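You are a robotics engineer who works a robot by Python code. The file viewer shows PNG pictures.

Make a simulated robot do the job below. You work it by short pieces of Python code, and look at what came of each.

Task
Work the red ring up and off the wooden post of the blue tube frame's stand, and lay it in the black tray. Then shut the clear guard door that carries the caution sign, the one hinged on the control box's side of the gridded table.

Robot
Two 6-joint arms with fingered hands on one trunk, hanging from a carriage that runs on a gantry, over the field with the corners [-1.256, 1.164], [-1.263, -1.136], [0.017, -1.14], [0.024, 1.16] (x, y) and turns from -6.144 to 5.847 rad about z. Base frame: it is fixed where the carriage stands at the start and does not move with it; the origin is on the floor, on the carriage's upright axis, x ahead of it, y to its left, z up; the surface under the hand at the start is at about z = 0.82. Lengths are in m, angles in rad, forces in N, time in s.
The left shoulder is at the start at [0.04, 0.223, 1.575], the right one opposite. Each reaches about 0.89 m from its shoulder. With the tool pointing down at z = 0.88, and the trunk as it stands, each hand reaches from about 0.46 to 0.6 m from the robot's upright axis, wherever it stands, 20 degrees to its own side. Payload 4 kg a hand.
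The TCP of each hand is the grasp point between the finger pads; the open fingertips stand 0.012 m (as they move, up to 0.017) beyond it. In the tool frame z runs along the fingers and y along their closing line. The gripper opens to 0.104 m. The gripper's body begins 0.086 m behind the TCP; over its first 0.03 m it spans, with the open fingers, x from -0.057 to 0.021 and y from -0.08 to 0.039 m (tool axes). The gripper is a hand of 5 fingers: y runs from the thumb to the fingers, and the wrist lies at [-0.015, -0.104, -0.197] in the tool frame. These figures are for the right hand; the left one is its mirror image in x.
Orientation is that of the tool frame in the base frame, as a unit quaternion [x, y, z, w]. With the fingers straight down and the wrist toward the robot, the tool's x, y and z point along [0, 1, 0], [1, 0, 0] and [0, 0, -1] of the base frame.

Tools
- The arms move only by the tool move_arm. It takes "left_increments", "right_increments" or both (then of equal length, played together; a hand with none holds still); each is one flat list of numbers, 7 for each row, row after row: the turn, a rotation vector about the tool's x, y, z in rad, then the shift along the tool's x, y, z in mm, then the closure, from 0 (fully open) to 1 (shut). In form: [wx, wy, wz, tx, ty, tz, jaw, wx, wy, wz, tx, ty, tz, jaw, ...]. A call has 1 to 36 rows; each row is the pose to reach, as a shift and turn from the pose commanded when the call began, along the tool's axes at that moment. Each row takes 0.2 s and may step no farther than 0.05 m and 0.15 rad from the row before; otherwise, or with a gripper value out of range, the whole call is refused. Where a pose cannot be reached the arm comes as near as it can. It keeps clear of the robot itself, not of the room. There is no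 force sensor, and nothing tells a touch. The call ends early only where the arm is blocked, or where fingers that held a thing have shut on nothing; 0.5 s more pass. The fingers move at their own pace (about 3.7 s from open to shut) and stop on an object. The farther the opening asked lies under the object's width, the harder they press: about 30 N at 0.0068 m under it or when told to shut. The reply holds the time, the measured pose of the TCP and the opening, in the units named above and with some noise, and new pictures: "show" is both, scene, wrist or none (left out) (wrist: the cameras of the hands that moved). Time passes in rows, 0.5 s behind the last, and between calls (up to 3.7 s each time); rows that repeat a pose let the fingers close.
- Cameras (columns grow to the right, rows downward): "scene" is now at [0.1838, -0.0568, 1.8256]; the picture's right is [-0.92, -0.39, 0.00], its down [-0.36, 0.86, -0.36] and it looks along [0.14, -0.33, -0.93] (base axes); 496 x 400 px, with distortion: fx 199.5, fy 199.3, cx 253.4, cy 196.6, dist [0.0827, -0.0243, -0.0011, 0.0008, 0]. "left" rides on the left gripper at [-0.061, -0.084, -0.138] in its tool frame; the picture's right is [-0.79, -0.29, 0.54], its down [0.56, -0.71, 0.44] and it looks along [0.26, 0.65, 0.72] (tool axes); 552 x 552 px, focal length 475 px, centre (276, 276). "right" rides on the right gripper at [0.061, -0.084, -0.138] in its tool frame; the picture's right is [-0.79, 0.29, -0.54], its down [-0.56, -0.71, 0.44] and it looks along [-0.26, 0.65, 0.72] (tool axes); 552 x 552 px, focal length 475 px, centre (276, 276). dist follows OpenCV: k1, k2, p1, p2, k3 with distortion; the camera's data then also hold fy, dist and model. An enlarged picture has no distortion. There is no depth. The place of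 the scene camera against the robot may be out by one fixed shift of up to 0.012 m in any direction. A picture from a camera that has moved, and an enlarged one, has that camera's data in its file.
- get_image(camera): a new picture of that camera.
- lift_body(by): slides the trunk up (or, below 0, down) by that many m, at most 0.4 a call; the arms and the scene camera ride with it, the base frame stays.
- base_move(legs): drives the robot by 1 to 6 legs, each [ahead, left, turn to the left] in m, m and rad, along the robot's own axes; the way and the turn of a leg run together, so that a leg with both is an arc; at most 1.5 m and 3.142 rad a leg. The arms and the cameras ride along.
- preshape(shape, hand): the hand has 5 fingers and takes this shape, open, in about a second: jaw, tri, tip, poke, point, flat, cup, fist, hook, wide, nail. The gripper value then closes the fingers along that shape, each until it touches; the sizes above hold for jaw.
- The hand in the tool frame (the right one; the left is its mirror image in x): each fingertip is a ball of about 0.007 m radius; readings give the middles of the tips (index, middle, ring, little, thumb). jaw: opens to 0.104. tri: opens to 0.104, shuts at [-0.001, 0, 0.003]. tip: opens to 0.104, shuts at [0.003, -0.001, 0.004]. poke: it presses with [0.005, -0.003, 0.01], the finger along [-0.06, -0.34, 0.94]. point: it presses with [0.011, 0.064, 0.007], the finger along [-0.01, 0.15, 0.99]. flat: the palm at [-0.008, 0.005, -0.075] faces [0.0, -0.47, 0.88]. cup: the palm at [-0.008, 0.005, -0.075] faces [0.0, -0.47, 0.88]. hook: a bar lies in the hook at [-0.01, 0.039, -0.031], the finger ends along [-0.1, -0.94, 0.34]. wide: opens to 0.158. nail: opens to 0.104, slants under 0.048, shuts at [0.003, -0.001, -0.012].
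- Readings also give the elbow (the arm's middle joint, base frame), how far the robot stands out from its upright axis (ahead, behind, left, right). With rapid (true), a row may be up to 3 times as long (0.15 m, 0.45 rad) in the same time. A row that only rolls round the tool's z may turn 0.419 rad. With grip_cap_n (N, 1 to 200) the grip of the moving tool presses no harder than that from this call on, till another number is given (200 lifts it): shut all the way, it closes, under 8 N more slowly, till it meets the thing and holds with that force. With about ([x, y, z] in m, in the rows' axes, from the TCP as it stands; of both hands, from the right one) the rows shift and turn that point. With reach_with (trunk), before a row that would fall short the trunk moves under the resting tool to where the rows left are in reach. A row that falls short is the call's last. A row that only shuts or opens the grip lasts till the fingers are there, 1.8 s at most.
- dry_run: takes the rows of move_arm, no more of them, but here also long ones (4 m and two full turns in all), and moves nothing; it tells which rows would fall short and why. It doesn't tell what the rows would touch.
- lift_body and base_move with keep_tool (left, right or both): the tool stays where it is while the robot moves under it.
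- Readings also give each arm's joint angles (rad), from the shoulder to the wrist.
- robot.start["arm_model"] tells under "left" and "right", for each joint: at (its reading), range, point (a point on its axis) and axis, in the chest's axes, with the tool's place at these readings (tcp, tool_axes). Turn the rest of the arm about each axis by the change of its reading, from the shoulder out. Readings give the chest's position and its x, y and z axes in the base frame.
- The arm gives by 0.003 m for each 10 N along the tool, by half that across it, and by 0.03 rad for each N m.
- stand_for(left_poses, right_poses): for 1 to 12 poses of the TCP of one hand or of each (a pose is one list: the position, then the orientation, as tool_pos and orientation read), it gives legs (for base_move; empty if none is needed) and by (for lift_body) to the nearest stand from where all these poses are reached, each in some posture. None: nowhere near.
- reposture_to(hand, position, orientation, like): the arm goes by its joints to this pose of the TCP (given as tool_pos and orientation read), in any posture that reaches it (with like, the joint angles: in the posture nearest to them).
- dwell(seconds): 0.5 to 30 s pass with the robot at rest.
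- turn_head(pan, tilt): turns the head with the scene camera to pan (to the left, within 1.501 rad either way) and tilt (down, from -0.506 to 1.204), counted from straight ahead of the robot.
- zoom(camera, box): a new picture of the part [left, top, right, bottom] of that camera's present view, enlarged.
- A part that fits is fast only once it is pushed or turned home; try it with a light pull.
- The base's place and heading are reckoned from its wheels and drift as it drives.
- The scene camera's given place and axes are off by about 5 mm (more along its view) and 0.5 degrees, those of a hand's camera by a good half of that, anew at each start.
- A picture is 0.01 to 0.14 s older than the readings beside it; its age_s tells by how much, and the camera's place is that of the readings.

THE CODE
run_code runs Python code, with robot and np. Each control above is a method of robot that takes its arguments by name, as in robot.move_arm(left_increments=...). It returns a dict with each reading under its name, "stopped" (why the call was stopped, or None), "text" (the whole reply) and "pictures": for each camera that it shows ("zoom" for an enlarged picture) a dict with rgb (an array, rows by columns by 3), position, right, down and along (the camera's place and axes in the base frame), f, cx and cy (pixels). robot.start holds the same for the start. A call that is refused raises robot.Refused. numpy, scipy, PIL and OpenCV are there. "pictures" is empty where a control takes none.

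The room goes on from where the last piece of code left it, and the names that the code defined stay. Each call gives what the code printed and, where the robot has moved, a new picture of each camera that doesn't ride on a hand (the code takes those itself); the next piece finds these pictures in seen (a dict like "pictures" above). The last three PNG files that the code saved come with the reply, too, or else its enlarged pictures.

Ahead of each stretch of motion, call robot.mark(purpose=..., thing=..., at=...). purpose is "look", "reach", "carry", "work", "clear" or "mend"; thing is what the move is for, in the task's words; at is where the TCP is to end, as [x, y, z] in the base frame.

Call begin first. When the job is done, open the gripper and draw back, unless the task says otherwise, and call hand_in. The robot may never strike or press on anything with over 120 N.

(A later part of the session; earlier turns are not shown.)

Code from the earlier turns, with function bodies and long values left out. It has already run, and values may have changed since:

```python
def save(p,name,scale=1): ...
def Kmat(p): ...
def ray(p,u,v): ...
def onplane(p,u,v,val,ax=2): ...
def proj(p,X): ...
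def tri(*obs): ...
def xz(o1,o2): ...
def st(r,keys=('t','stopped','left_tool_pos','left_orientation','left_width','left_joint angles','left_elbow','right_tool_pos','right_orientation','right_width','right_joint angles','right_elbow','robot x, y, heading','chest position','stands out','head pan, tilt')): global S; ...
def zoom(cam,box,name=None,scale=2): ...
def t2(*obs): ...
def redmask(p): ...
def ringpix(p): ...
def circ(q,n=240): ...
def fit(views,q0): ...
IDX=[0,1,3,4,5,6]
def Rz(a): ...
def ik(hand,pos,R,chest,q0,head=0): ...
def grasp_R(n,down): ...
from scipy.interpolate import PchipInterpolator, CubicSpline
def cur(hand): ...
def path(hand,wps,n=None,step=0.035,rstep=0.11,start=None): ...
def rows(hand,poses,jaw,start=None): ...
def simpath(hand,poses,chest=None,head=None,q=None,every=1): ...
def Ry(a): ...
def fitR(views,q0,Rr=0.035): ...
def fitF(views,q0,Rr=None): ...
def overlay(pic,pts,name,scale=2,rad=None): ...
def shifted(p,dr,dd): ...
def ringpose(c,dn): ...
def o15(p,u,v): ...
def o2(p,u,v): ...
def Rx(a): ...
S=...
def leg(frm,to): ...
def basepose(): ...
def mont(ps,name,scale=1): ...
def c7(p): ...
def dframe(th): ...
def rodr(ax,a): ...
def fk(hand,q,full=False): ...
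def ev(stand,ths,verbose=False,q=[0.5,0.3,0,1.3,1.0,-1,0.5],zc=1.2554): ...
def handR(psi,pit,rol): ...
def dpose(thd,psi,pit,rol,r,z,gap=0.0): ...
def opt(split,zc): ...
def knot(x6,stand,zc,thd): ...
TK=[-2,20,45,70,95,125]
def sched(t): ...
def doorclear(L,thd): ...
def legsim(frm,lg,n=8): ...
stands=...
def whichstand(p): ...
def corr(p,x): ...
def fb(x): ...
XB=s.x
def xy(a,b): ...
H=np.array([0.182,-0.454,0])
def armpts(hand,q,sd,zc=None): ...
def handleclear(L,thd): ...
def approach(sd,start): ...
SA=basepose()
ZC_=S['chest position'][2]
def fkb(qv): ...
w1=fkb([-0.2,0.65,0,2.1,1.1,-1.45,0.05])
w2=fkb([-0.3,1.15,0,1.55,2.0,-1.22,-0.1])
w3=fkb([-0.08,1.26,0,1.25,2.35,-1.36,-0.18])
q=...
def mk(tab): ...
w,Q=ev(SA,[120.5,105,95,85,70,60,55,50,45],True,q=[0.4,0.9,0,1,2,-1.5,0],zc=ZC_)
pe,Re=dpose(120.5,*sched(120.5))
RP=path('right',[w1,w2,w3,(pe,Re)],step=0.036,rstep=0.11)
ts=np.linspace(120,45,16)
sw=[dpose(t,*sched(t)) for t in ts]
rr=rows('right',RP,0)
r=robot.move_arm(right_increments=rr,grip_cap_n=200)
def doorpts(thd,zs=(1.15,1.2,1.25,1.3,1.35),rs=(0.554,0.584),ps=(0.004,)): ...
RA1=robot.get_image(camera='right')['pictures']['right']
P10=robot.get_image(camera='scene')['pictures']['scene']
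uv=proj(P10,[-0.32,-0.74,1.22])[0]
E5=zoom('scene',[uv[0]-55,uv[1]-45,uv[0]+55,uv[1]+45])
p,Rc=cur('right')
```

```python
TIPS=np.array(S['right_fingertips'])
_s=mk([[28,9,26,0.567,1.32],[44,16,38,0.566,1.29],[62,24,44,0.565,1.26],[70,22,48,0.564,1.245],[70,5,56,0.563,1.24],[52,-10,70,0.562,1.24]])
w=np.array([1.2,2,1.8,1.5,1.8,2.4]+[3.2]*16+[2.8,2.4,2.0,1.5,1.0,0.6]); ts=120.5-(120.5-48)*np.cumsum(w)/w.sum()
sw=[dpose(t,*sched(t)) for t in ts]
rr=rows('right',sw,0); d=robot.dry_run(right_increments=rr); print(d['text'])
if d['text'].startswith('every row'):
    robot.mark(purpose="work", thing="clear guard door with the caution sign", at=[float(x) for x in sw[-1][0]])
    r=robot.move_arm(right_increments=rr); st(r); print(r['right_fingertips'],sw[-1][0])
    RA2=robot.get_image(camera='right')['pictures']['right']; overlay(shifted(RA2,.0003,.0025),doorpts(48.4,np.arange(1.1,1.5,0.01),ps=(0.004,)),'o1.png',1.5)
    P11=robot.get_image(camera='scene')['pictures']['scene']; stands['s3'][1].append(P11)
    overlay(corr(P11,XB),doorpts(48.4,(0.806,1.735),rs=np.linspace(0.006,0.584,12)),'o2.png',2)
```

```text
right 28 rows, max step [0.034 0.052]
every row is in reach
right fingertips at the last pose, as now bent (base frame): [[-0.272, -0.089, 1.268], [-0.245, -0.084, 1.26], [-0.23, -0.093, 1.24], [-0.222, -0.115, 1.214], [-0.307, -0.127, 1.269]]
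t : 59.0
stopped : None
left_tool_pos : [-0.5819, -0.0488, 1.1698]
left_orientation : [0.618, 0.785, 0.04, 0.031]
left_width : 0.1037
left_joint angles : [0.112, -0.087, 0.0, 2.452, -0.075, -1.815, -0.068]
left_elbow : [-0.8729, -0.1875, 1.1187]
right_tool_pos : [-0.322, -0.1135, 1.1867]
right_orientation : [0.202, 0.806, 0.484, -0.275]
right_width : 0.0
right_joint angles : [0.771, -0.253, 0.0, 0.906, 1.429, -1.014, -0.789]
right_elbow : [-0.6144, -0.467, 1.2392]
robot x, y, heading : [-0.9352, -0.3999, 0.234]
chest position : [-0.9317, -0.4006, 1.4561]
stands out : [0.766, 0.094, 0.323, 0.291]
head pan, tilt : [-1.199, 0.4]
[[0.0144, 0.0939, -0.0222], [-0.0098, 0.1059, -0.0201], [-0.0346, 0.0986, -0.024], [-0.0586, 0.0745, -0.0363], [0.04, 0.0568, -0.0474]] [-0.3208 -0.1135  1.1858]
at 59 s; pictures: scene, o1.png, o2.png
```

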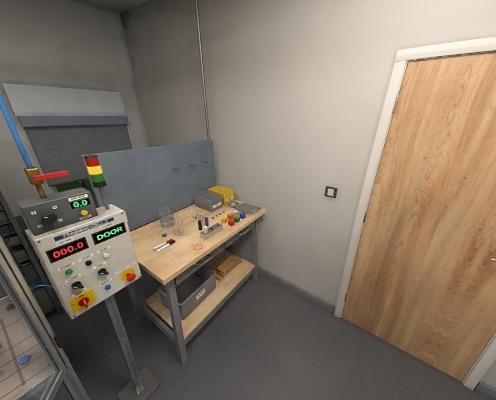

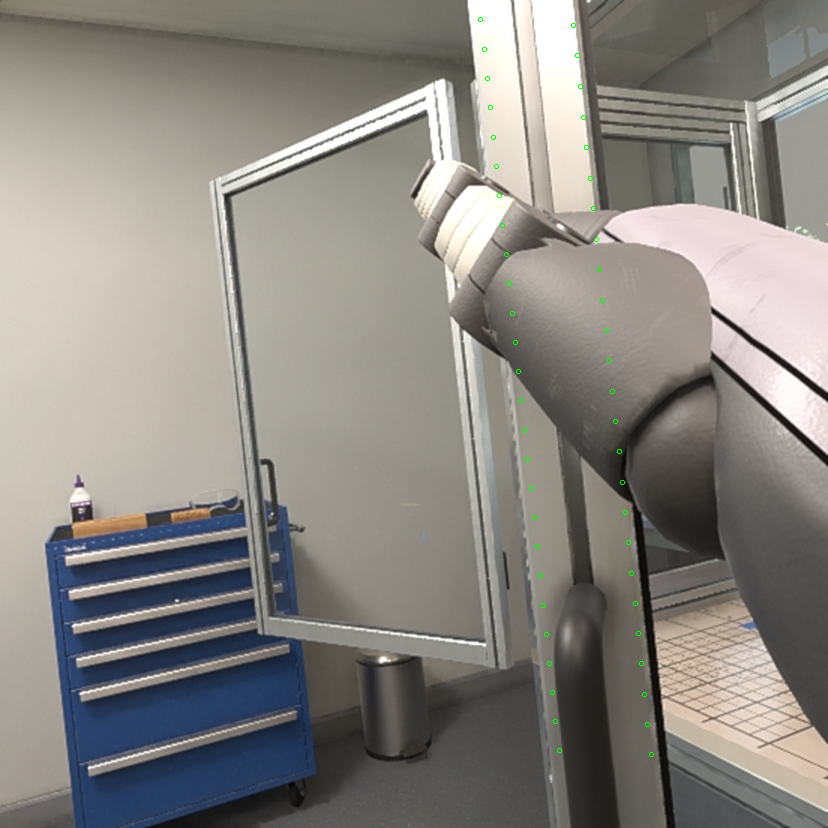

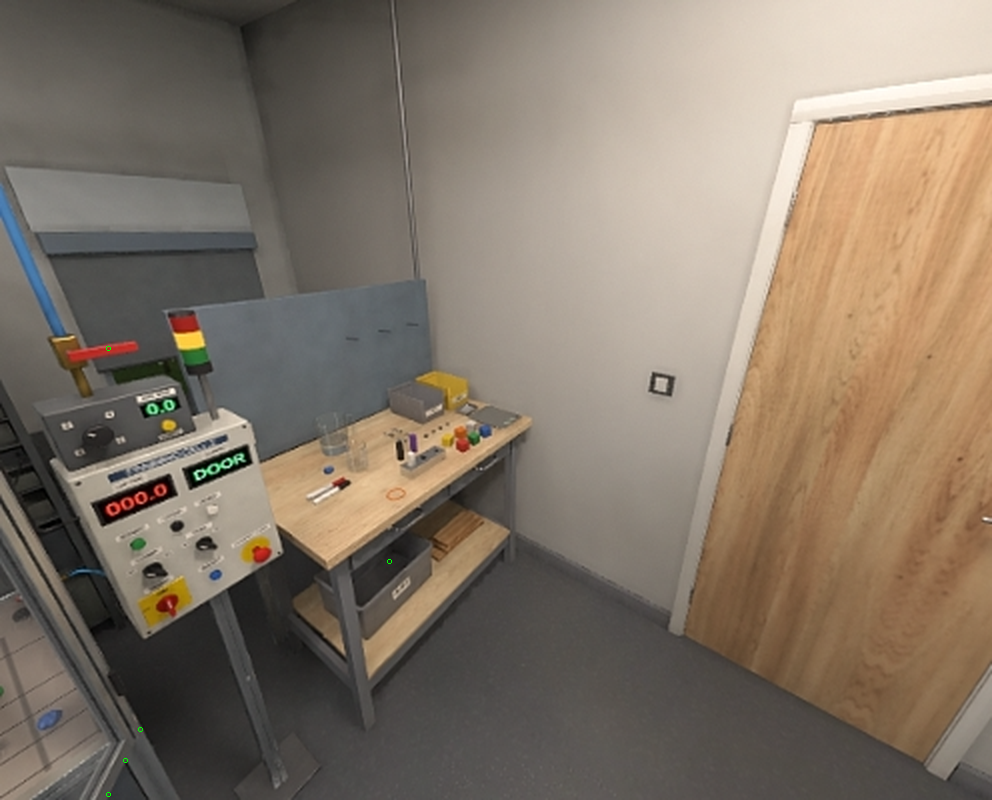

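```python
SB=[-0.70,-0.055,0.22]; b0=basepose(); p,Rc=cur('right'); q=S['right_joint angles']; ok=True
for sd in legsim(b0,leg(b0,SB)):
    q,e,pts_=ik('right',p,Rc,np.r_[sd[:2],ZC_],q,sd[2]); print(np.round(sd,2),np.round(q[IDX],2),round(e,3),doorclear(armpts('left',S['left_joint angles'],sd),48),doorclear(armpts('right',q,sd)[5:],48)); ok&=e<1e-3
if ok:
    robot.mark(purpose="work", thing="clear guard door with the caution sign", at=[float(x) for x in p])
    r=robot.base_move(legs=[leg(b0,SB)],keep_tool='right'); st(r); print(r['right_fingertips'])
    robot.mark(purpose="look", thing="clear guard door with the caution sign", at=[float(x) for x in p])
    r=robot.turn_head(pan=-0.4,tilt=0.55); S=r; P12=r['pictures']['scene']; stands['s3'][1].append(P12)
    RA3=robot.get_image(camera='right')['pictures']['right']; overlay(shifted(RA3,.0003,.0025),doorpts(48.4,np.arange(1.1,1.5,0.01),ps=(0.004,)),'o1.png',1.5)
    overlay(corr(P12,XB),np.r_[doorpts(48.4,(0.806,1.735),rs=np.linspace(0.006,0.584,12)),doorpts(0,(0.806,1.735),rs=np.linspace(0.006,0.584,12),ps=(0.034,))],'o2.png',2)
```

```text
[-0.9  -0.36  0.23] [ 0.58 -0.24  1.25  1.34 -1.09 -0.63] 0.0 0.234 0.067
[-0.87 -0.31  0.23] [ 0.43 -0.19  1.49  1.34 -1.16 -0.53] 0.0 0.221 0.067
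[-0.85 -0.27  0.23] [ 0.31 -0.13  1.68  1.37 -1.19 -0.46] 0.0 0.219 0.067
[-0.82 -0.23  0.23] [ 0.2  -0.04  1.84  1.45 -1.19 -0.41] 0.0 0.225 0.067
[-0.79 -0.18  0.22] [ 0.09  0.09  1.97  1.56 -1.15 -0.38] 0.0 0.237 0.067
[-0.76 -0.14  0.22] [-0.02  0.27  2.08  1.71 -1.06 -0.39] 0.0 0.257 0.067
[-0.73 -0.1   0.22] [-0.14  0.5   2.15  1.94 -0.92 -0.48] 0.0 0.269 0.067
[-0.7  -0.05  0.22] [-0.27  0.78  2.17  2.3  -0.77 -0.73] 0.0 0.28 0.067
t : 67.8
stopped : None
left_tool_pos : [-0.3492, 0.2913, 1.1702]
left_orientation : [0.621, 0.783, 0.04, 0.03]
left_width : 0.1037
left_joint angles : [0.113, -0.087, 0.0, 2.452, -0.075, -1.815, -0.068]
left_elbow : [-0.64, 0.1554, 1.118]
right_tool_pos : [-0.3235, -0.1137, 1.1875]
right_orientation : [0.203, 0.806, 0.483, -0.274]
right_width : 0.0
right_joint angles : [-0.271, 0.796, 0.0, 2.182, 2.302, -0.749, -0.73]
right_elbow : [-0.5946, -0.5127, 1.2157]
robot x, y, heading : [-0.7028, -0.0563, 0.23]
chest position : [-0.7029, -0.0567, 1.455]
stands out : [0.496, 0.094, 0.323, 0.549]
head pan, tilt : [-1.199, 0.4]
[[0.014, 0.0963, -0.0238], [-0.0098, 0.1059, -0.0201], [-0.0346, 0.0986, -0.024], [-0.0586, 0.0745, -0.0363], [0.04, 0.0568, -0.0474]]
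at 69 s; pictures: scene, o1.png, o2.png
```

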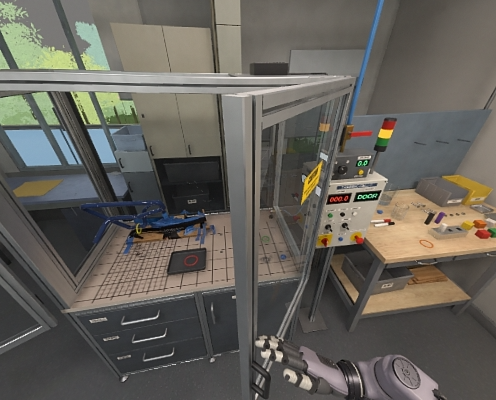

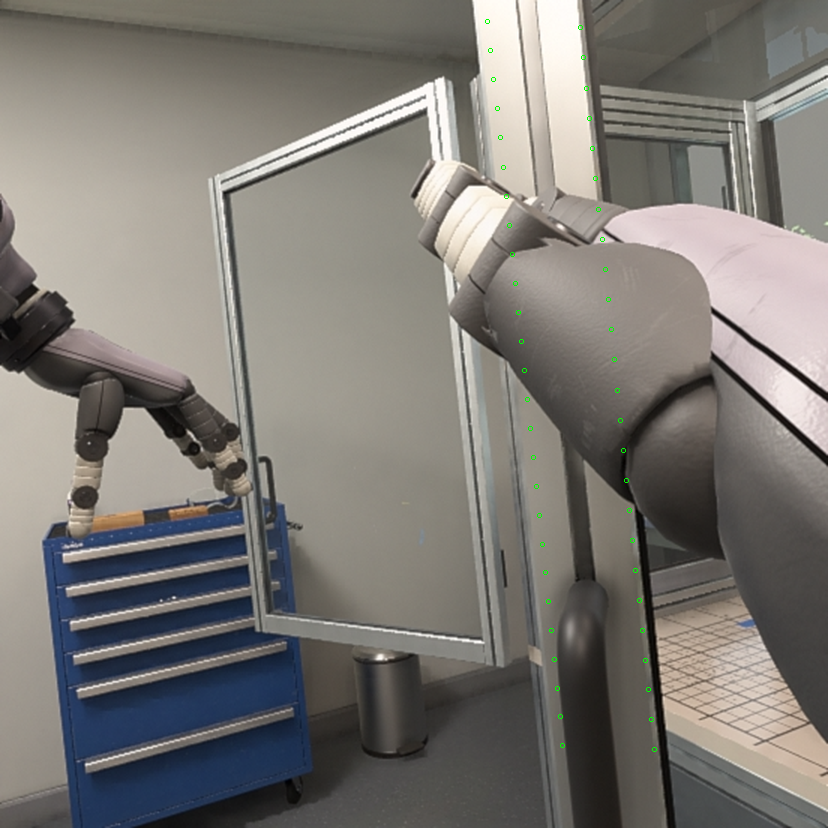

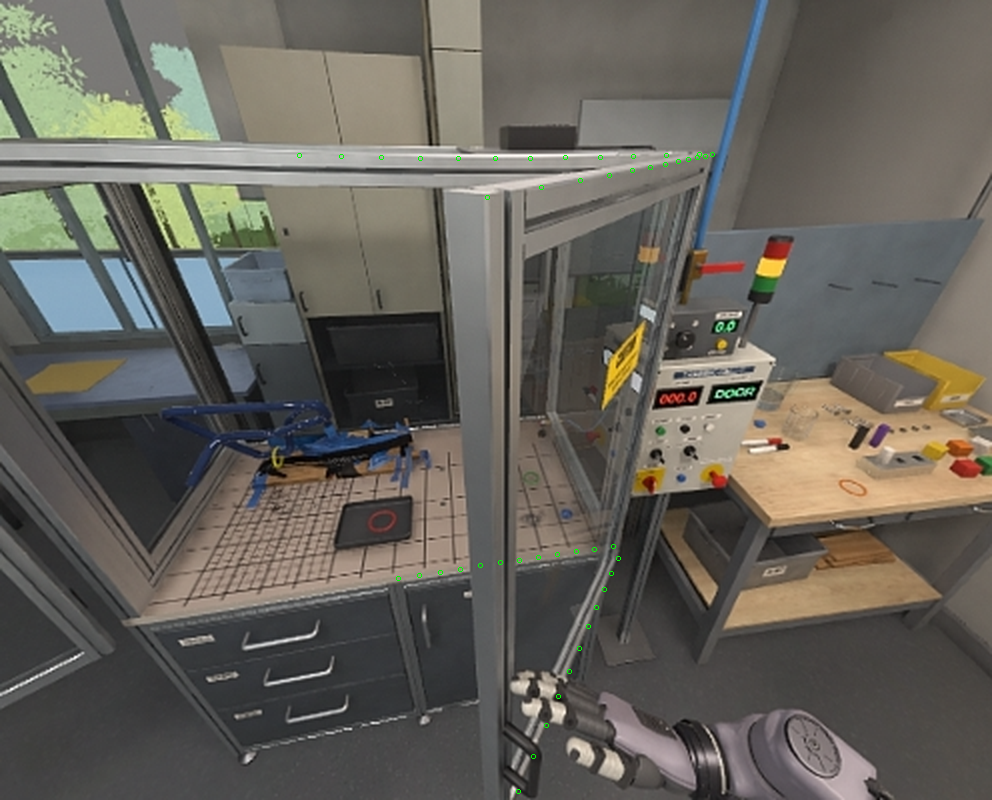

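```python
_s=mk([[28,9,26,0.569,1.32],[44,16,38,0.568,1.29],[62,24,44,0.566,1.26],[70,22,48,0.564,1.245],[70,5,56,0.563,1.24],[52,-10,70,0.562,1.24]])
w=np.array([0.8,1.6,2.2]+[2.8]*12+[2.4,2.0,1.5,1.0,0.6,0.3]); ts=48-(48-1.8)*np.cumsum(w)/w.sum()
sw=[dpose(t,*sched(t)) for t in ts]
rr=rows('right',sw,0); d=robot.dry_run(right_increments=rows('right',sw+[dpose(-2,*sched(-2))],0)); print(d['text'])
if d['text'].startswith('every row'):
    robot.mark(purpose="work", thing="clear guard door with the caution sign", at=[float(x) for x in sw[-1][0]])
    r=robot.move_arm(right_increments=rr); st(r); print(r['right_fingertips'],sw[-1][0])
    p,Rc=cur('right'); print(np.array(S['right_fingertips'])@Rc.T+p)
    RA4=robot.get_image(camera='right')['pictures']['right']; overlay(shifted(RA4,.0003,.0025),doorpts(2.2,np.arange(1.1,1.5,0.01),ps=(0.004,)),'o1.png',1.5)
    uv=proj(P12,[[0.2,0.13,0.82],[0.2,0.13,1.71]])
    G1=zoom('scene',[uv[0,0]-30,uv[0,1]-24,uv[0,0]+30,uv[0,1]+24],'g1.png'); G2=zoom('scene',[uv[1,0]-30,uv[1,1]-24,uv[1,0]+30,uv[1,1]+24],'g2.png')
```

```text
right 21 rows, max step [0.029 0.051]
right 22 rows, max step [0.038 0.074]
right hand would fall short: row 12, 13, 14 (row 12: the arm would meet the robot's body; short by 0.019 m and 0.035 rad; another posture of the arm reaches the last pose; with reach_with the robot looks for a place from which the rows are in reach)
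right fingertips at the last pose, as now bent (base frame): [[0.168, 0.128, 1.327], [0.19, 0.113, 1.319], [0.194, 0.09, 1.307], [0.183, 0.06, 1.292], [0.116, 0.125, 1.332]]
at 69 s; pictures: scene
```

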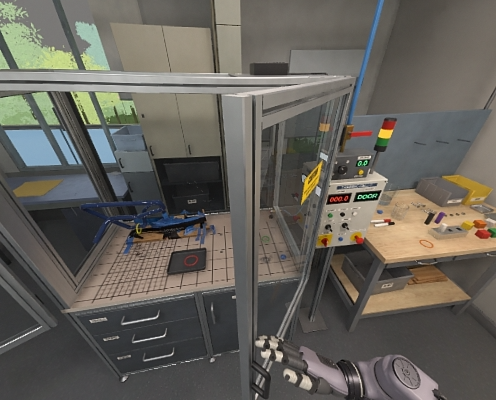

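```python
TK=[-2,14,45,70,95,125]
for a14,z14 in [(46,1.31),(50,1.32),(54,1.33)]:
    _s=mk([[30,9,34,0.569,z14+0.01],[a14,15,46,0.568,z14],[62,24,44,0.566,1.262],[70,22,48,0.564,1.245],[70,5,56,0.563,1.24],[52,-10,70,0.562,1.24]])
    sw=[dpose(t,*sched(t)) for t in ts]
    rr=rows('right',sw,0); d=robot.dry_run(right_increments=rows('right',sw+[dpose(-2,*sched(-2))],0)); print(d['text'])
    if d['text'].startswith('every row'): break
simpath('right',sw+[dpose(-2,*sched(-2))],every=3)
if d['text'].startswith('every row'):
    robot.mark(purpose="work", thing="clear guard door with the caution sign", at=[float(x) for x in sw[-1][0]])
    r=robot.move_arm(right_increments=rr); st(r); print(r['right_fingertips'],sw[-1][0])
    p,Rc=cur('right'); print(np.array(S['right_fingertips'])@Rc.T+p)
    RA4=robot.get_image(camera='right')['pictures']['right']; overlay(shifted(RA4,.0003,.0025),doorpts(2.2,np.arange(1.1,1.5,0.01),ps=(0.004,)),'o1.png',1.5)
    uv=proj(P12,[[0.2,0.13,0.82],[0.2,0.13,1.71]])
    G1=zoom('scene',[uv[0,0]-30,uv[0,1]-24,uv[0,0]+30,uv[0,1]+24],'g1.png'); G2=zoom('scene',[uv[1,0]-30,uv[1,1]-24,uv[1,0]+30,uv[1,1]+24],'g2.png')
```

```text
right 21 rows, max step [0.028 0.056]
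right 22 rows, max step [0.039 0.115]
every row is in reach
right fingertips at the last pose, as now bent (base frame): [[0.168, 0.125, 1.33], [0.189, 0.113, 1.319], [0.194, 0.092, 1.304], [0.183, 0.063, 1.286], [0.116, 0.119, 1.338]]
0 [-0.316 -0.106  1.188] [-0.25  0.76  2.19  2.23 -0.75 -0.68] 0.0 elb [-0.59 -0.5   1.2 ] wr [-0.32 -0.33  1.18]
3 [-0.273 -0.057  1.195] [-0.1   0.43  2.17  1.78 -0.9  -0.37] 0.0 elb [-0.58 -0.4   1.14] wr [-0.29 -0.28  1.19]
6 [-0.211 -0.003  1.212] [ 0.1   0.14  2.06  1.43 -1.05 -0.2 ] 0.0 elb [-0.54 -0.3   1.12] wr [-0.24 -0.23  1.22]
9 [-0.143  0.041  1.232] [ 0.31 -0.04  1.89  1.18 -1.11 -0.12] 0.0 elb [-0.49 -0.22  1.14] wr [-0.19 -0.18  1.25]
12 [-0.069  0.077  1.248] [ 0.51 -0.12  1.65  1.   -1.06 -0.08] 0.0 elb [-0.43 -0.18  1.17] wr [-0.13 -0.14  1.27]
15 [0.008 0.102 1.255] [ 0.71 -0.17  1.36  0.83 -0.92 -0.08] 0.0 elb [-0.39 -0.15  1.22] wr [-0.08 -0.1   1.29]
18 [0.053 0.112 1.257] [ 0.83 -0.2   1.16  0.7  -0.8  -0.08] 0.0 elb [-0.37 -0.14  1.25] wr [-0.06 -0.08  1.31]
21 [0.101 0.117 1.257] [ 0.99 -0.21  0.87  0.56 -0.64 -0.06] 0.0 elb [-0.34 -0.13  1.3 ] wr [-0.03 -0.05  1.32]
t : 73.8
stopped : None
left_tool_pos : [-0.3492, 0.2912, 1.1701]
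left_orientation : [0.621, 0.783, 0.04, 0.03]
left_width : 0.1037
left_joint angles : [0.112, -0.087, 0.0, 2.452, -0.075, -1.815, -0.068]
left_elbow : [-0.6384, 0.1555, 1.118]
right_tool_pos : [0.0625, 0.1125, 1.2546]
right_orientation : [0.463, 0.766, 0.424, -0.138]
right_width : 0.0
right_joint angles : [0.862, -0.202, 0.0, 1.103, 0.668, -0.773, -0.084]
right_elbow : [-0.3608, -0.1381, 1.261]
robot x, y, heading : [-0.7028, -0.0563, 0.23]
chest position : [-0.7029, -0.0566, 1.455]
stands out : [0.883, 0.094, 0.323, 0.289]
head pan, tilt : [-0.398, 0.548]
[[0.014, 0.0963, -0.0238], [-0.0103, 0.1055, -0.019], [-0.0353, 0.0973, -0.0239], [-0.0586, 0.0745, -0.0363], [0.04, 0.0568, -0.0474]] [0.0623 0.1131 1.2567]
[[0.1303 0.1227 1.3276]
 [0.1517 0.114  1.3149]
 [0.1574 0.0936 1.2984]
 [0.1487 0.0653 1.2799]
 [0.0795 0.1114 1.337 ]]
at 74 s; pictures: scene, o1.png, g1.png, g2.png
```

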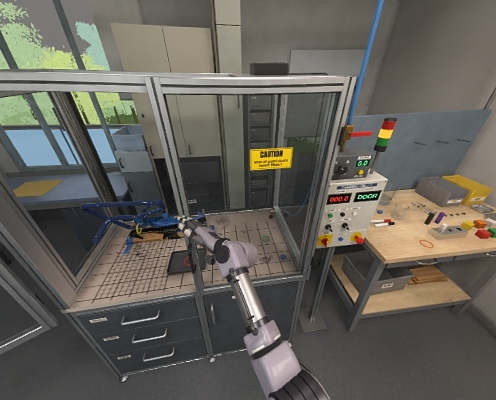

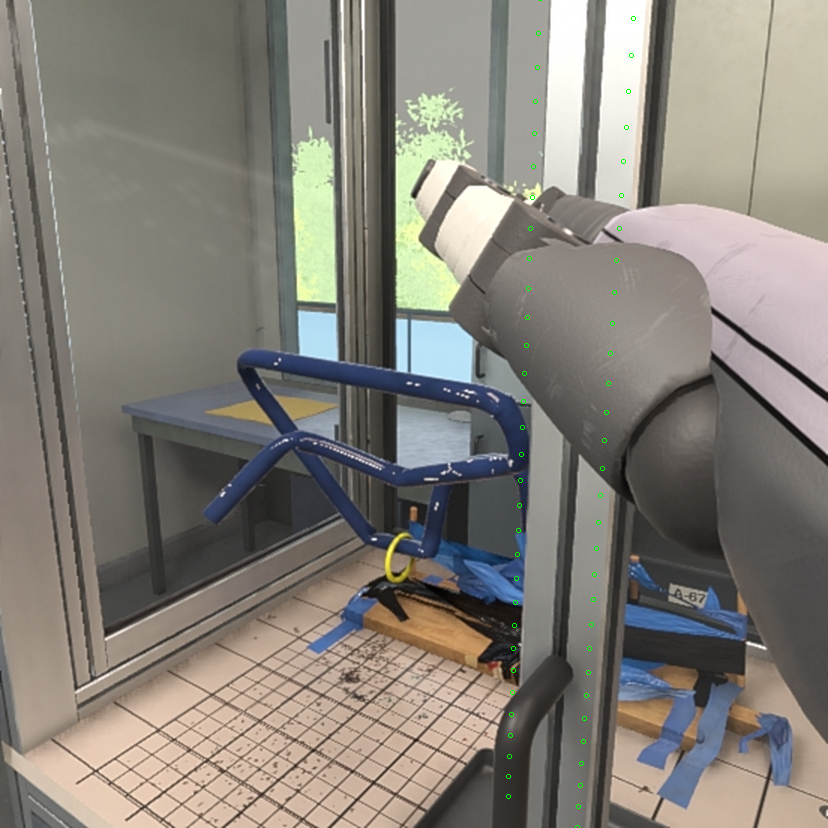

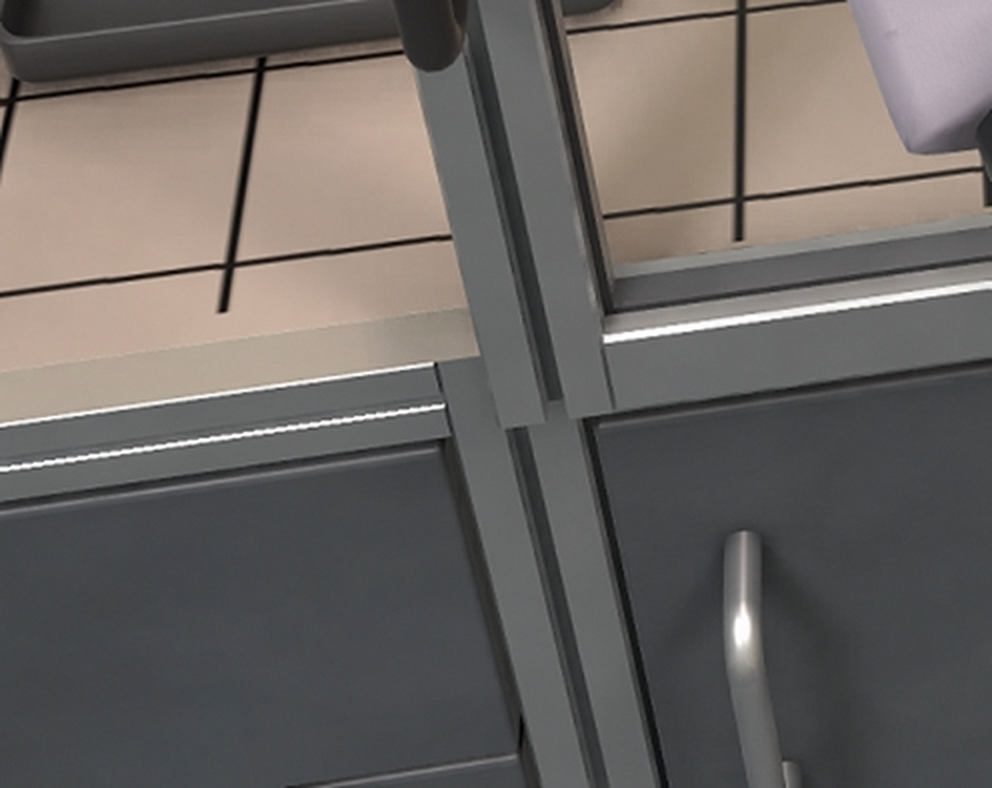

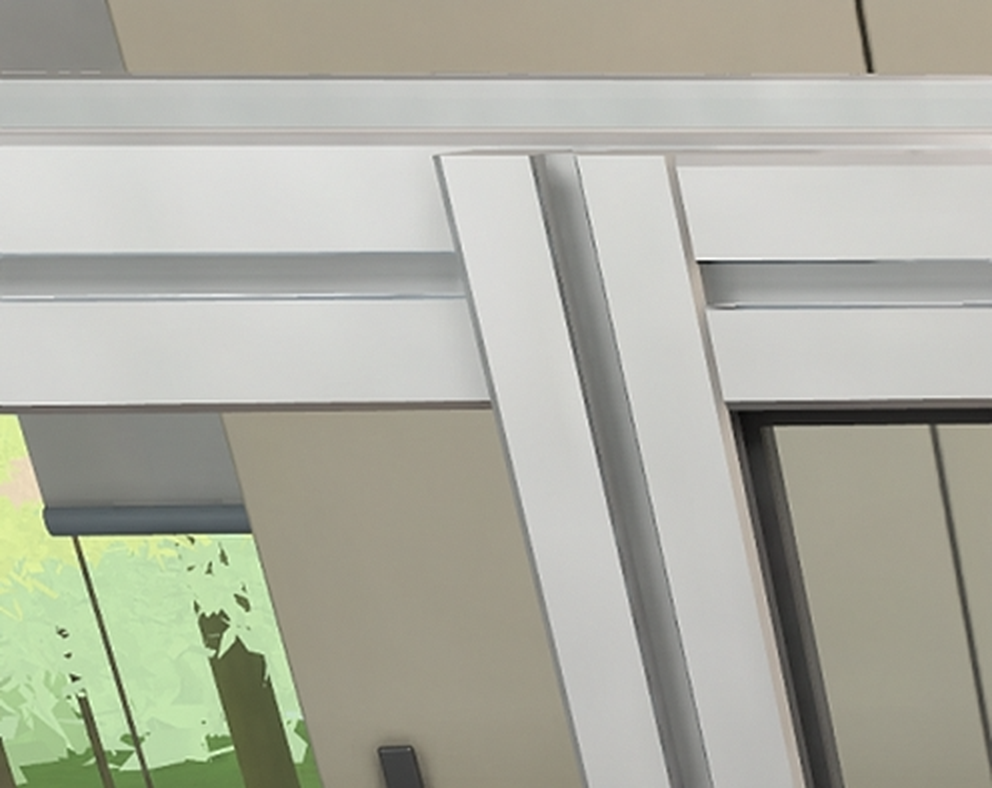

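```python
G3=zoom('scene',[255,255,315,303],'g3.png'); G4=zoom('scene',[165,200,225,248],'g4.png'); G5=zoom('scene',[60,280,120,328],'g5.png')
stands['s3'][1].extend([G1,G2,G3,G4,G5])
```

```text
at 74 s; pictures: g3.png, g4.png, g5.png
```

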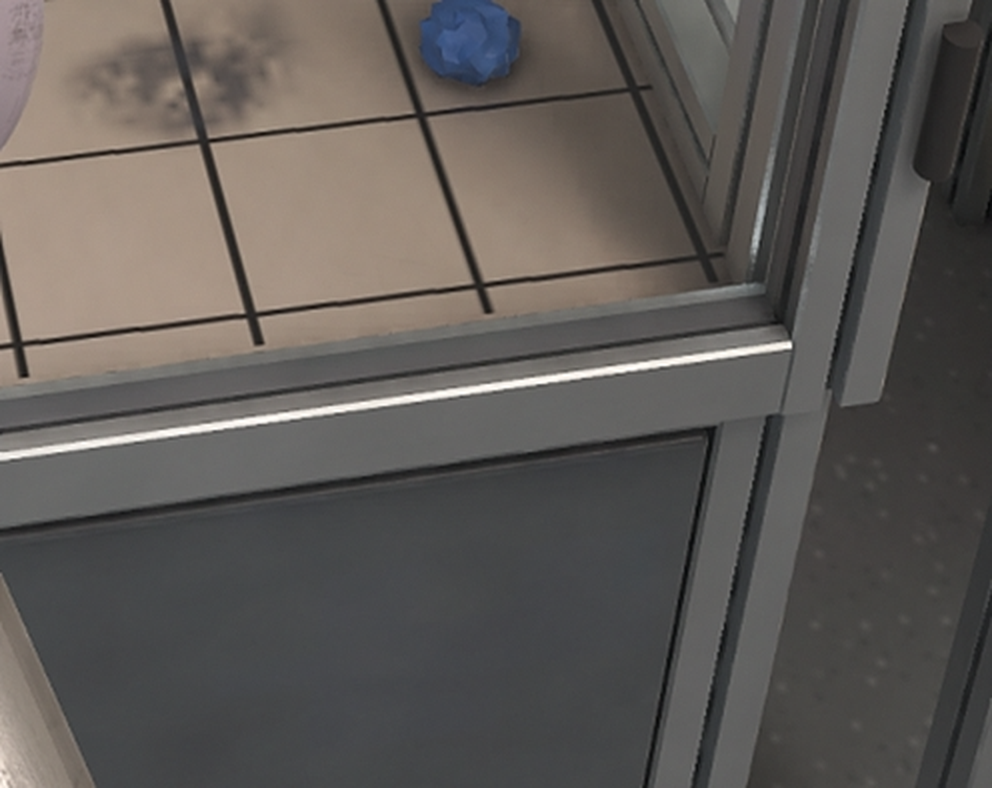

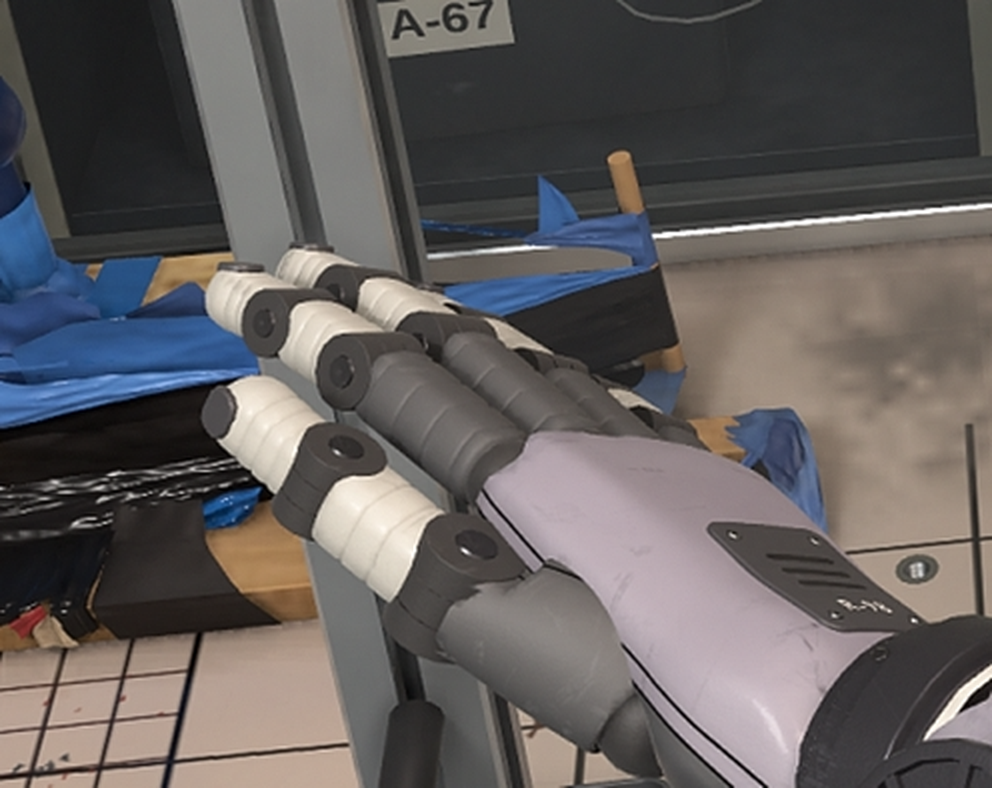

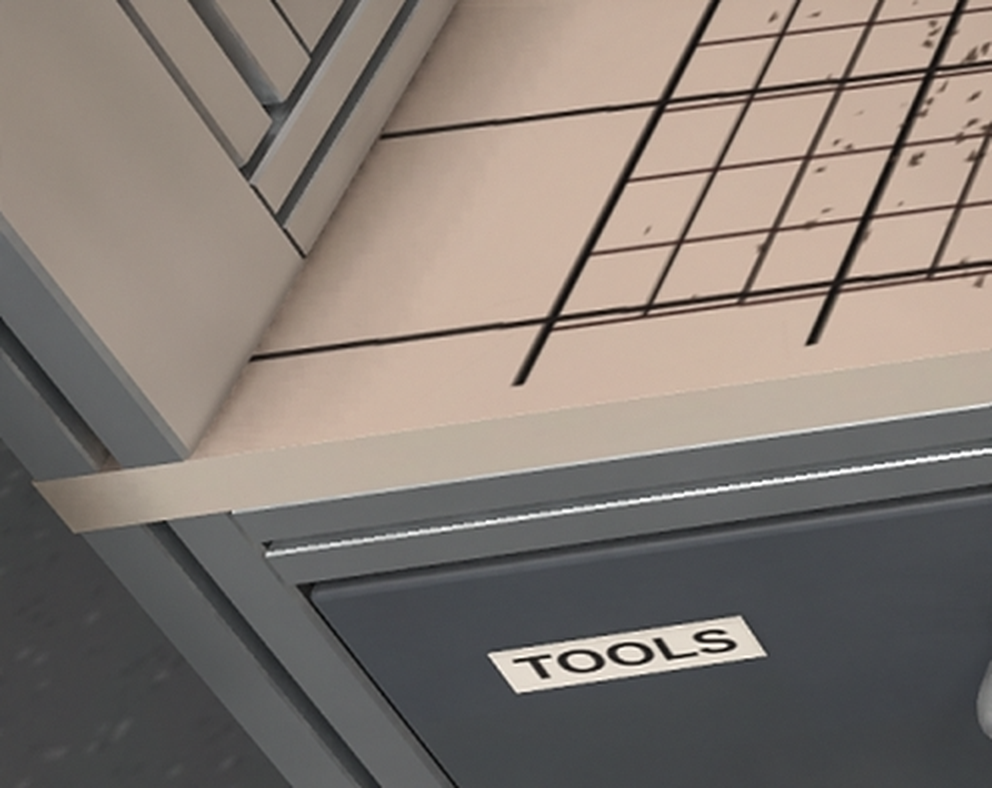

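```python
G1c,G3c,G5c=[corr(g,XB) for g in (G1,G3,G5)]
def ang(a,b): return np.degrees(np.arctan2(-(a-b)[0],(a-b)[1]))
a,b=onplane(*o2(G1c,606,340),.835),onplane(*o2(G3c,790,345),.835); print('rail',a,b,ang(a,b))
a,b=onplane(*o2(G1c,502,427),.805),onplane(*o2(G3c,880,401),.805); print('stile feet',a,b,ang(a,b))
a,b=onplane(*o2(G1c,230,266),.82),onplane(*o2(G3c,703,257),.82); print('grid',a,b,ang(a,b))
a,b=onplane(*o2(G5c,35,481),.82),onplane(*o2(G1c,468,308),.82); print('table edge',a,b,ang(a,b))
a,b=onplane(*o2(G1c,640,414),.77),onplane(*o2(G3c,708,431),.77); print('cab door top',a,b,ang(a,b))
RA4c=shifted(RA4,.0003,.0025); G4c=corr(G4,XB)
print('stile groove',xy(o15(RA4c,590,150),o2(G4c,290,150)),'handle foot',tri(o15(RA4c,557,668),o2(G4c,416,712)))
print('table edge from hand cam',onplane(*o15(RA4c,3,744),.82),onplane(*o15(RA4c,120,826),.82))
```

```text
rail [0.1844 0.1009 0.835 ] [ 0.181  -0.4121  0.835 ] -0.3771705277815039
stile feet [0.1814 0.1351 0.805 ] [ 0.1767 -0.4454  0.805 ] -0.46178714371286284
grid [0.2394 0.2187 0.82  ] [ 0.2289 -0.4022  0.82  ] -0.9683845714698083
table edge [0.2178 0.7283 0.82  ] [0.2127 0.1451 0.82  ] -0.5095814696161546
cab door top [0.2022 0.0992 0.77  ] [ 0.1986 -0.399   0.77  ] -0.4124965804442152
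stile groove [0.1845 0.1183 1.356 ] handle foot (array([0.179 , 0.1171, 1.1571]), [0.0002, 0.0002])
table edge from hand cam [0.2145 0.7203 0.82  ] [0.2193 0.5285 0.82  ]
at 74 s; pictures: none, as the robot has not moved
```

```python
p,Rc=cur('right'); dv=Rc.T@np.array([25.0,0,0])
robot.mark(purpose="work", thing="clear guard door with the caution sign", at=[float(x) for x in p+[0.025,0,0]])
r=robot.move_arm(right_increments=[float(x) for a in (0.25,0.55,0.78,0.9,1.0) for x in (0,0,0,*(dv*a),0)]); st(r); print(r['right_fingertips'])
p2,Rc2=cur('right'); print(p2-p, np.array(S['right_fingertips'])@Rc2.T+p2)
G1b=zoom('scene',[uv[0,0]-30,uv[0,1]-24,uv[0,0]+30,uv[0,1]+24],'g1.png'); G4b=zoom('scene',[165,200,225,248],'g4.png')
def railrow(g,col):
    a=g['rgb'][135:180,col-3:col+4].astype(float).mean((1,2)); a=np.clip(a-190,0,None); return 135+(a*np.arange(len(a))).sum()/a.sum()
print([(round(railrow(G1,c),2),round(railrow(G1b,c),2)) for c in (320,380,440)])
RA5=robot.get_image(camera='right')['pictures']['right']; save(RA5,'right.png',1.5)
```

```text
t : 75.3
stopped : None
left_tool_pos : [-0.3491, 0.2914, 1.1702]
left_orientation : [0.621, 0.783, 0.04, 0.03]
left_width : 0.1037
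left_joint angles : [0.112, -0.087, 0.0, 2.452, -0.075, -1.815, -0.068]
left_elbow : [-0.6384, 0.1555, 1.118]
right_tool_pos : [0.088, 0.1114, 1.256]
right_orientation : [0.462, 0.766, 0.425, -0.137]
right_width : 0.0
right_joint angles : [0.967, -0.171, 0.0, 0.918, 0.763, -0.71, -0.164]
right_elbow : [-0.3388, -0.146, 1.2875]
robot x, y, heading : [-0.7028, -0.0563, 0.23]
chest position : [-0.7028, -0.0566, 1.455]
stands out : [0.908, 0.094, 0.323, 0.287]
head pan, tilt : [-0.398, 0.548]
[[0.014, 0.0963, -0.0238], [-0.0103, 0.1055, -0.019], [-0.0353, 0.0973, -0.0239], [-0.0586, 0.0745, -0.0363], [0.04, 0.0568, -0.0474]]
[ 0.0255 -0.0011  0.0014] [[0.1556 0.1215 1.3293]
 [0.177  0.1128 1.3166]
 [0.1828 0.0925 1.3001]
 [0.1742 0.0643 1.2816]
 [0.1048 0.1102 1.3384]]
[(np.float64(166.49), np.float64(166.37)), (np.float64(158.03), np.float64(157.91)), (np.float64(149.46), np.float64(149.38))]
at 75 s; pictures: scene, g1.png, g4.png, right.png
```

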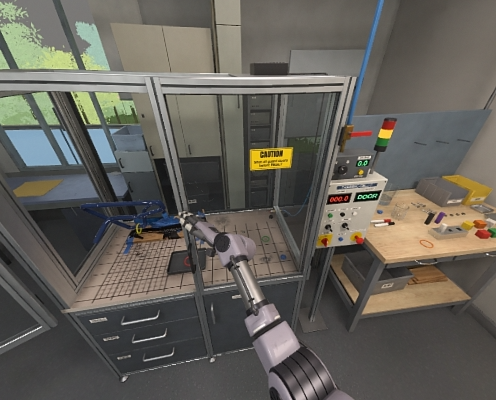

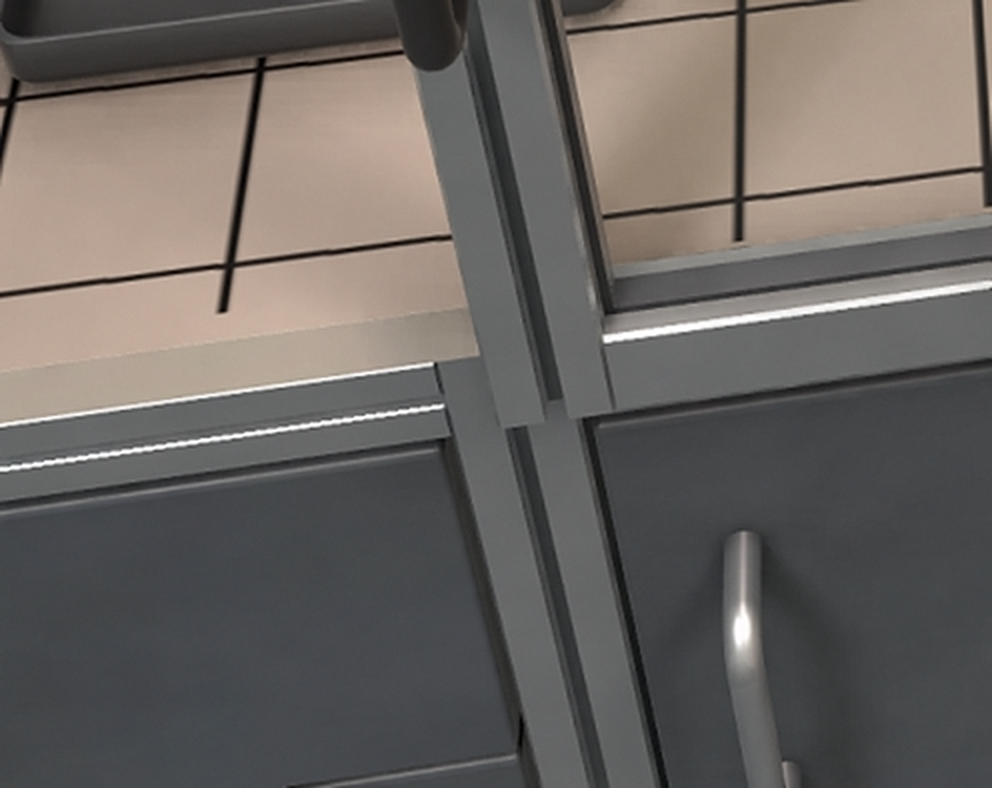

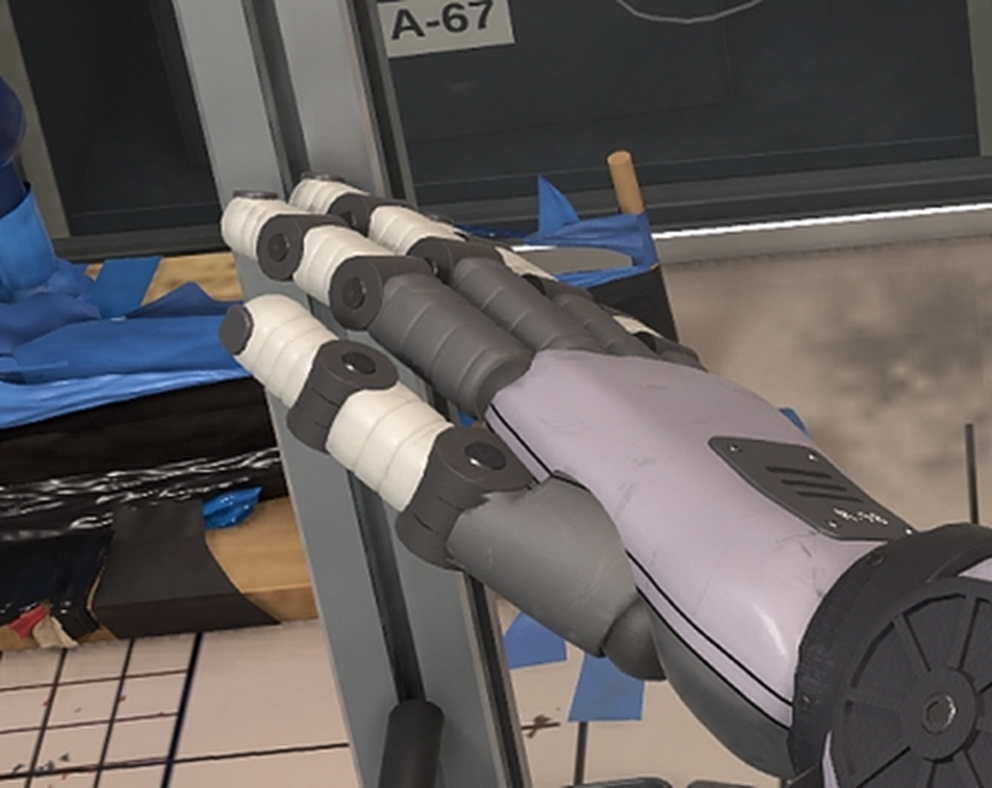

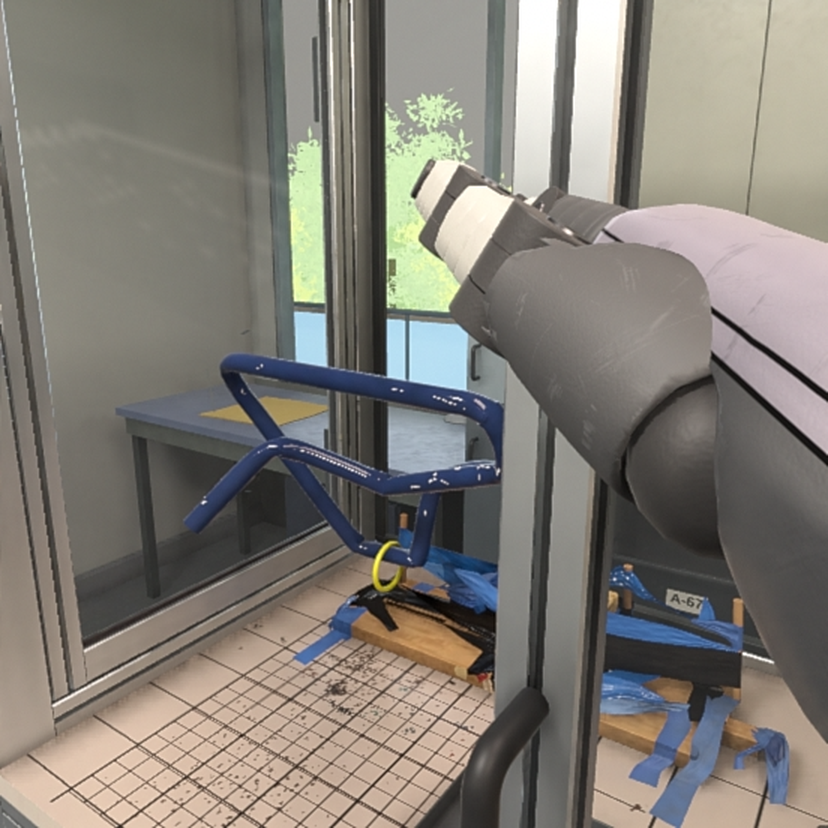

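```python
p,Rc=cur('right')
pe=np.array([-0.12,-0.01,1.21]); Re=handR(42,8,46)
RP=path('right',[(p+[-0.045,-0.008,0],Rc),(pe,Re)],step=0.035)
simpath('right',RP,every=2)
rr=rows('right',RP,0); d=robot.dry_run(right_increments=rr); print(d['text'])
if d['text'].startswith('every row'):
    robot.mark(purpose="clear", thing="clear guard door with the caution sign", at=[float(x) for x in pe])
    r=robot.move_arm(right_increments=rr); st(r)
    G1d=zoom('scene',[uv[0,0]-30,uv[0,1]-24,uv[0,0]+30,uv[0,1]+24]); print([(round(railrow(G1,c),2),round(railrow(G1d,c),2)) for c in (320,380,440)])
    zoom('scene',[70,170,310,330],'f1.png'); zoom('scene',[150,215,240,287],'f2.png'); zoom('scene',[290,110,420,255],'f3.png')
```

```text
0 [0.077 0.11  1.256] [ 0.91 -0.18  1.02  0.71 -0.75 -0.12] 0.0 elb [-0.35 -0.14  1.27] wr [-0.04 -0.07  1.31]
2 [0.027 0.099 1.256] [ 0.73 -0.22  1.35  0.59 -0.88 -0.01] 0.0 elb [-0.39 -0.13  1.22] wr [-0.09 -0.09  1.31]
4 [-0.026  0.075  1.248] [ 0.56 -0.23  1.62  0.59 -1.    0.03] 0.0 elb [-0.43 -0.14  1.19] wr [-0.13 -0.11  1.3 ]
6 [-0.075  0.039  1.233] [ 0.42 -0.16  1.82  0.7  -1.1   0.07] 0.0 elb [-0.46 -0.17  1.16] wr [-0.17 -0.16  1.29]
8 [-0.113 -0.001  1.214] [ 0.3  -0.01  1.94  0.9  -1.12  0.12] 0.0 elb [-0.49 -0.23  1.14] wr [-0.19 -0.2   1.26]
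9 [-0.12 -0.01  1.21] [ 0.28  0.03  1.96  0.95 -1.11  0.12] 0.0 elb [-0.49 -0.25  1.13] wr [-0.2  -0.21  1.26]
right 10 rows, max step [0.033 0.048]
every row is in reach
right fingertips at the last pose, as now bent (base frame): [[-0.048, 0.005, 1.276], [-0.026, 0.002, 1.26], [-0.02, -0.017, 1.241], [-0.025, -0.044, 1.221], [-0.094, -0.015, 1.289]]
t : 77.7
stopped : None
left_tool_pos : [-0.3493, 0.2915, 1.1702]
left_orientation : [0.621, 0.783, 0.04, 0.03]
left_width : 0.1037
left_joint angles : [0.113, -0.086, 0.0, 2.452, -0.075, -1.815, -0.068]
left_elbow : [-0.6406, 0.1565, 1.1186]
right_tool_pos : [-0.1204, -0.0092, 1.2092]
right_orientation : [0.418, 0.772, 0.418, -0.234]
right_width : 0.0
right_joint angles : [0.279, 0.016, 0.0, 1.951, 0.939, -1.115, 0.113]
right_elbow : [-0.4908, -0.244, 1.1312]
robot x, y, heading : [-0.7028, -0.0563, 0.23]
chest position : [-0.703, -0.0565, 1.455]
stands out : [0.687, 0.094, 0.323, 0.322]
head pan, tilt : [-0.398, 0.548]
[(np.float64(166.49), np.float64(165.88)), (np.float64(158.03), np.float64(157.4)), (np.float64(149.46), np.float64(148.96))]
at 78 s; pictures: scene, f1.png, f2.png, f3.png
```

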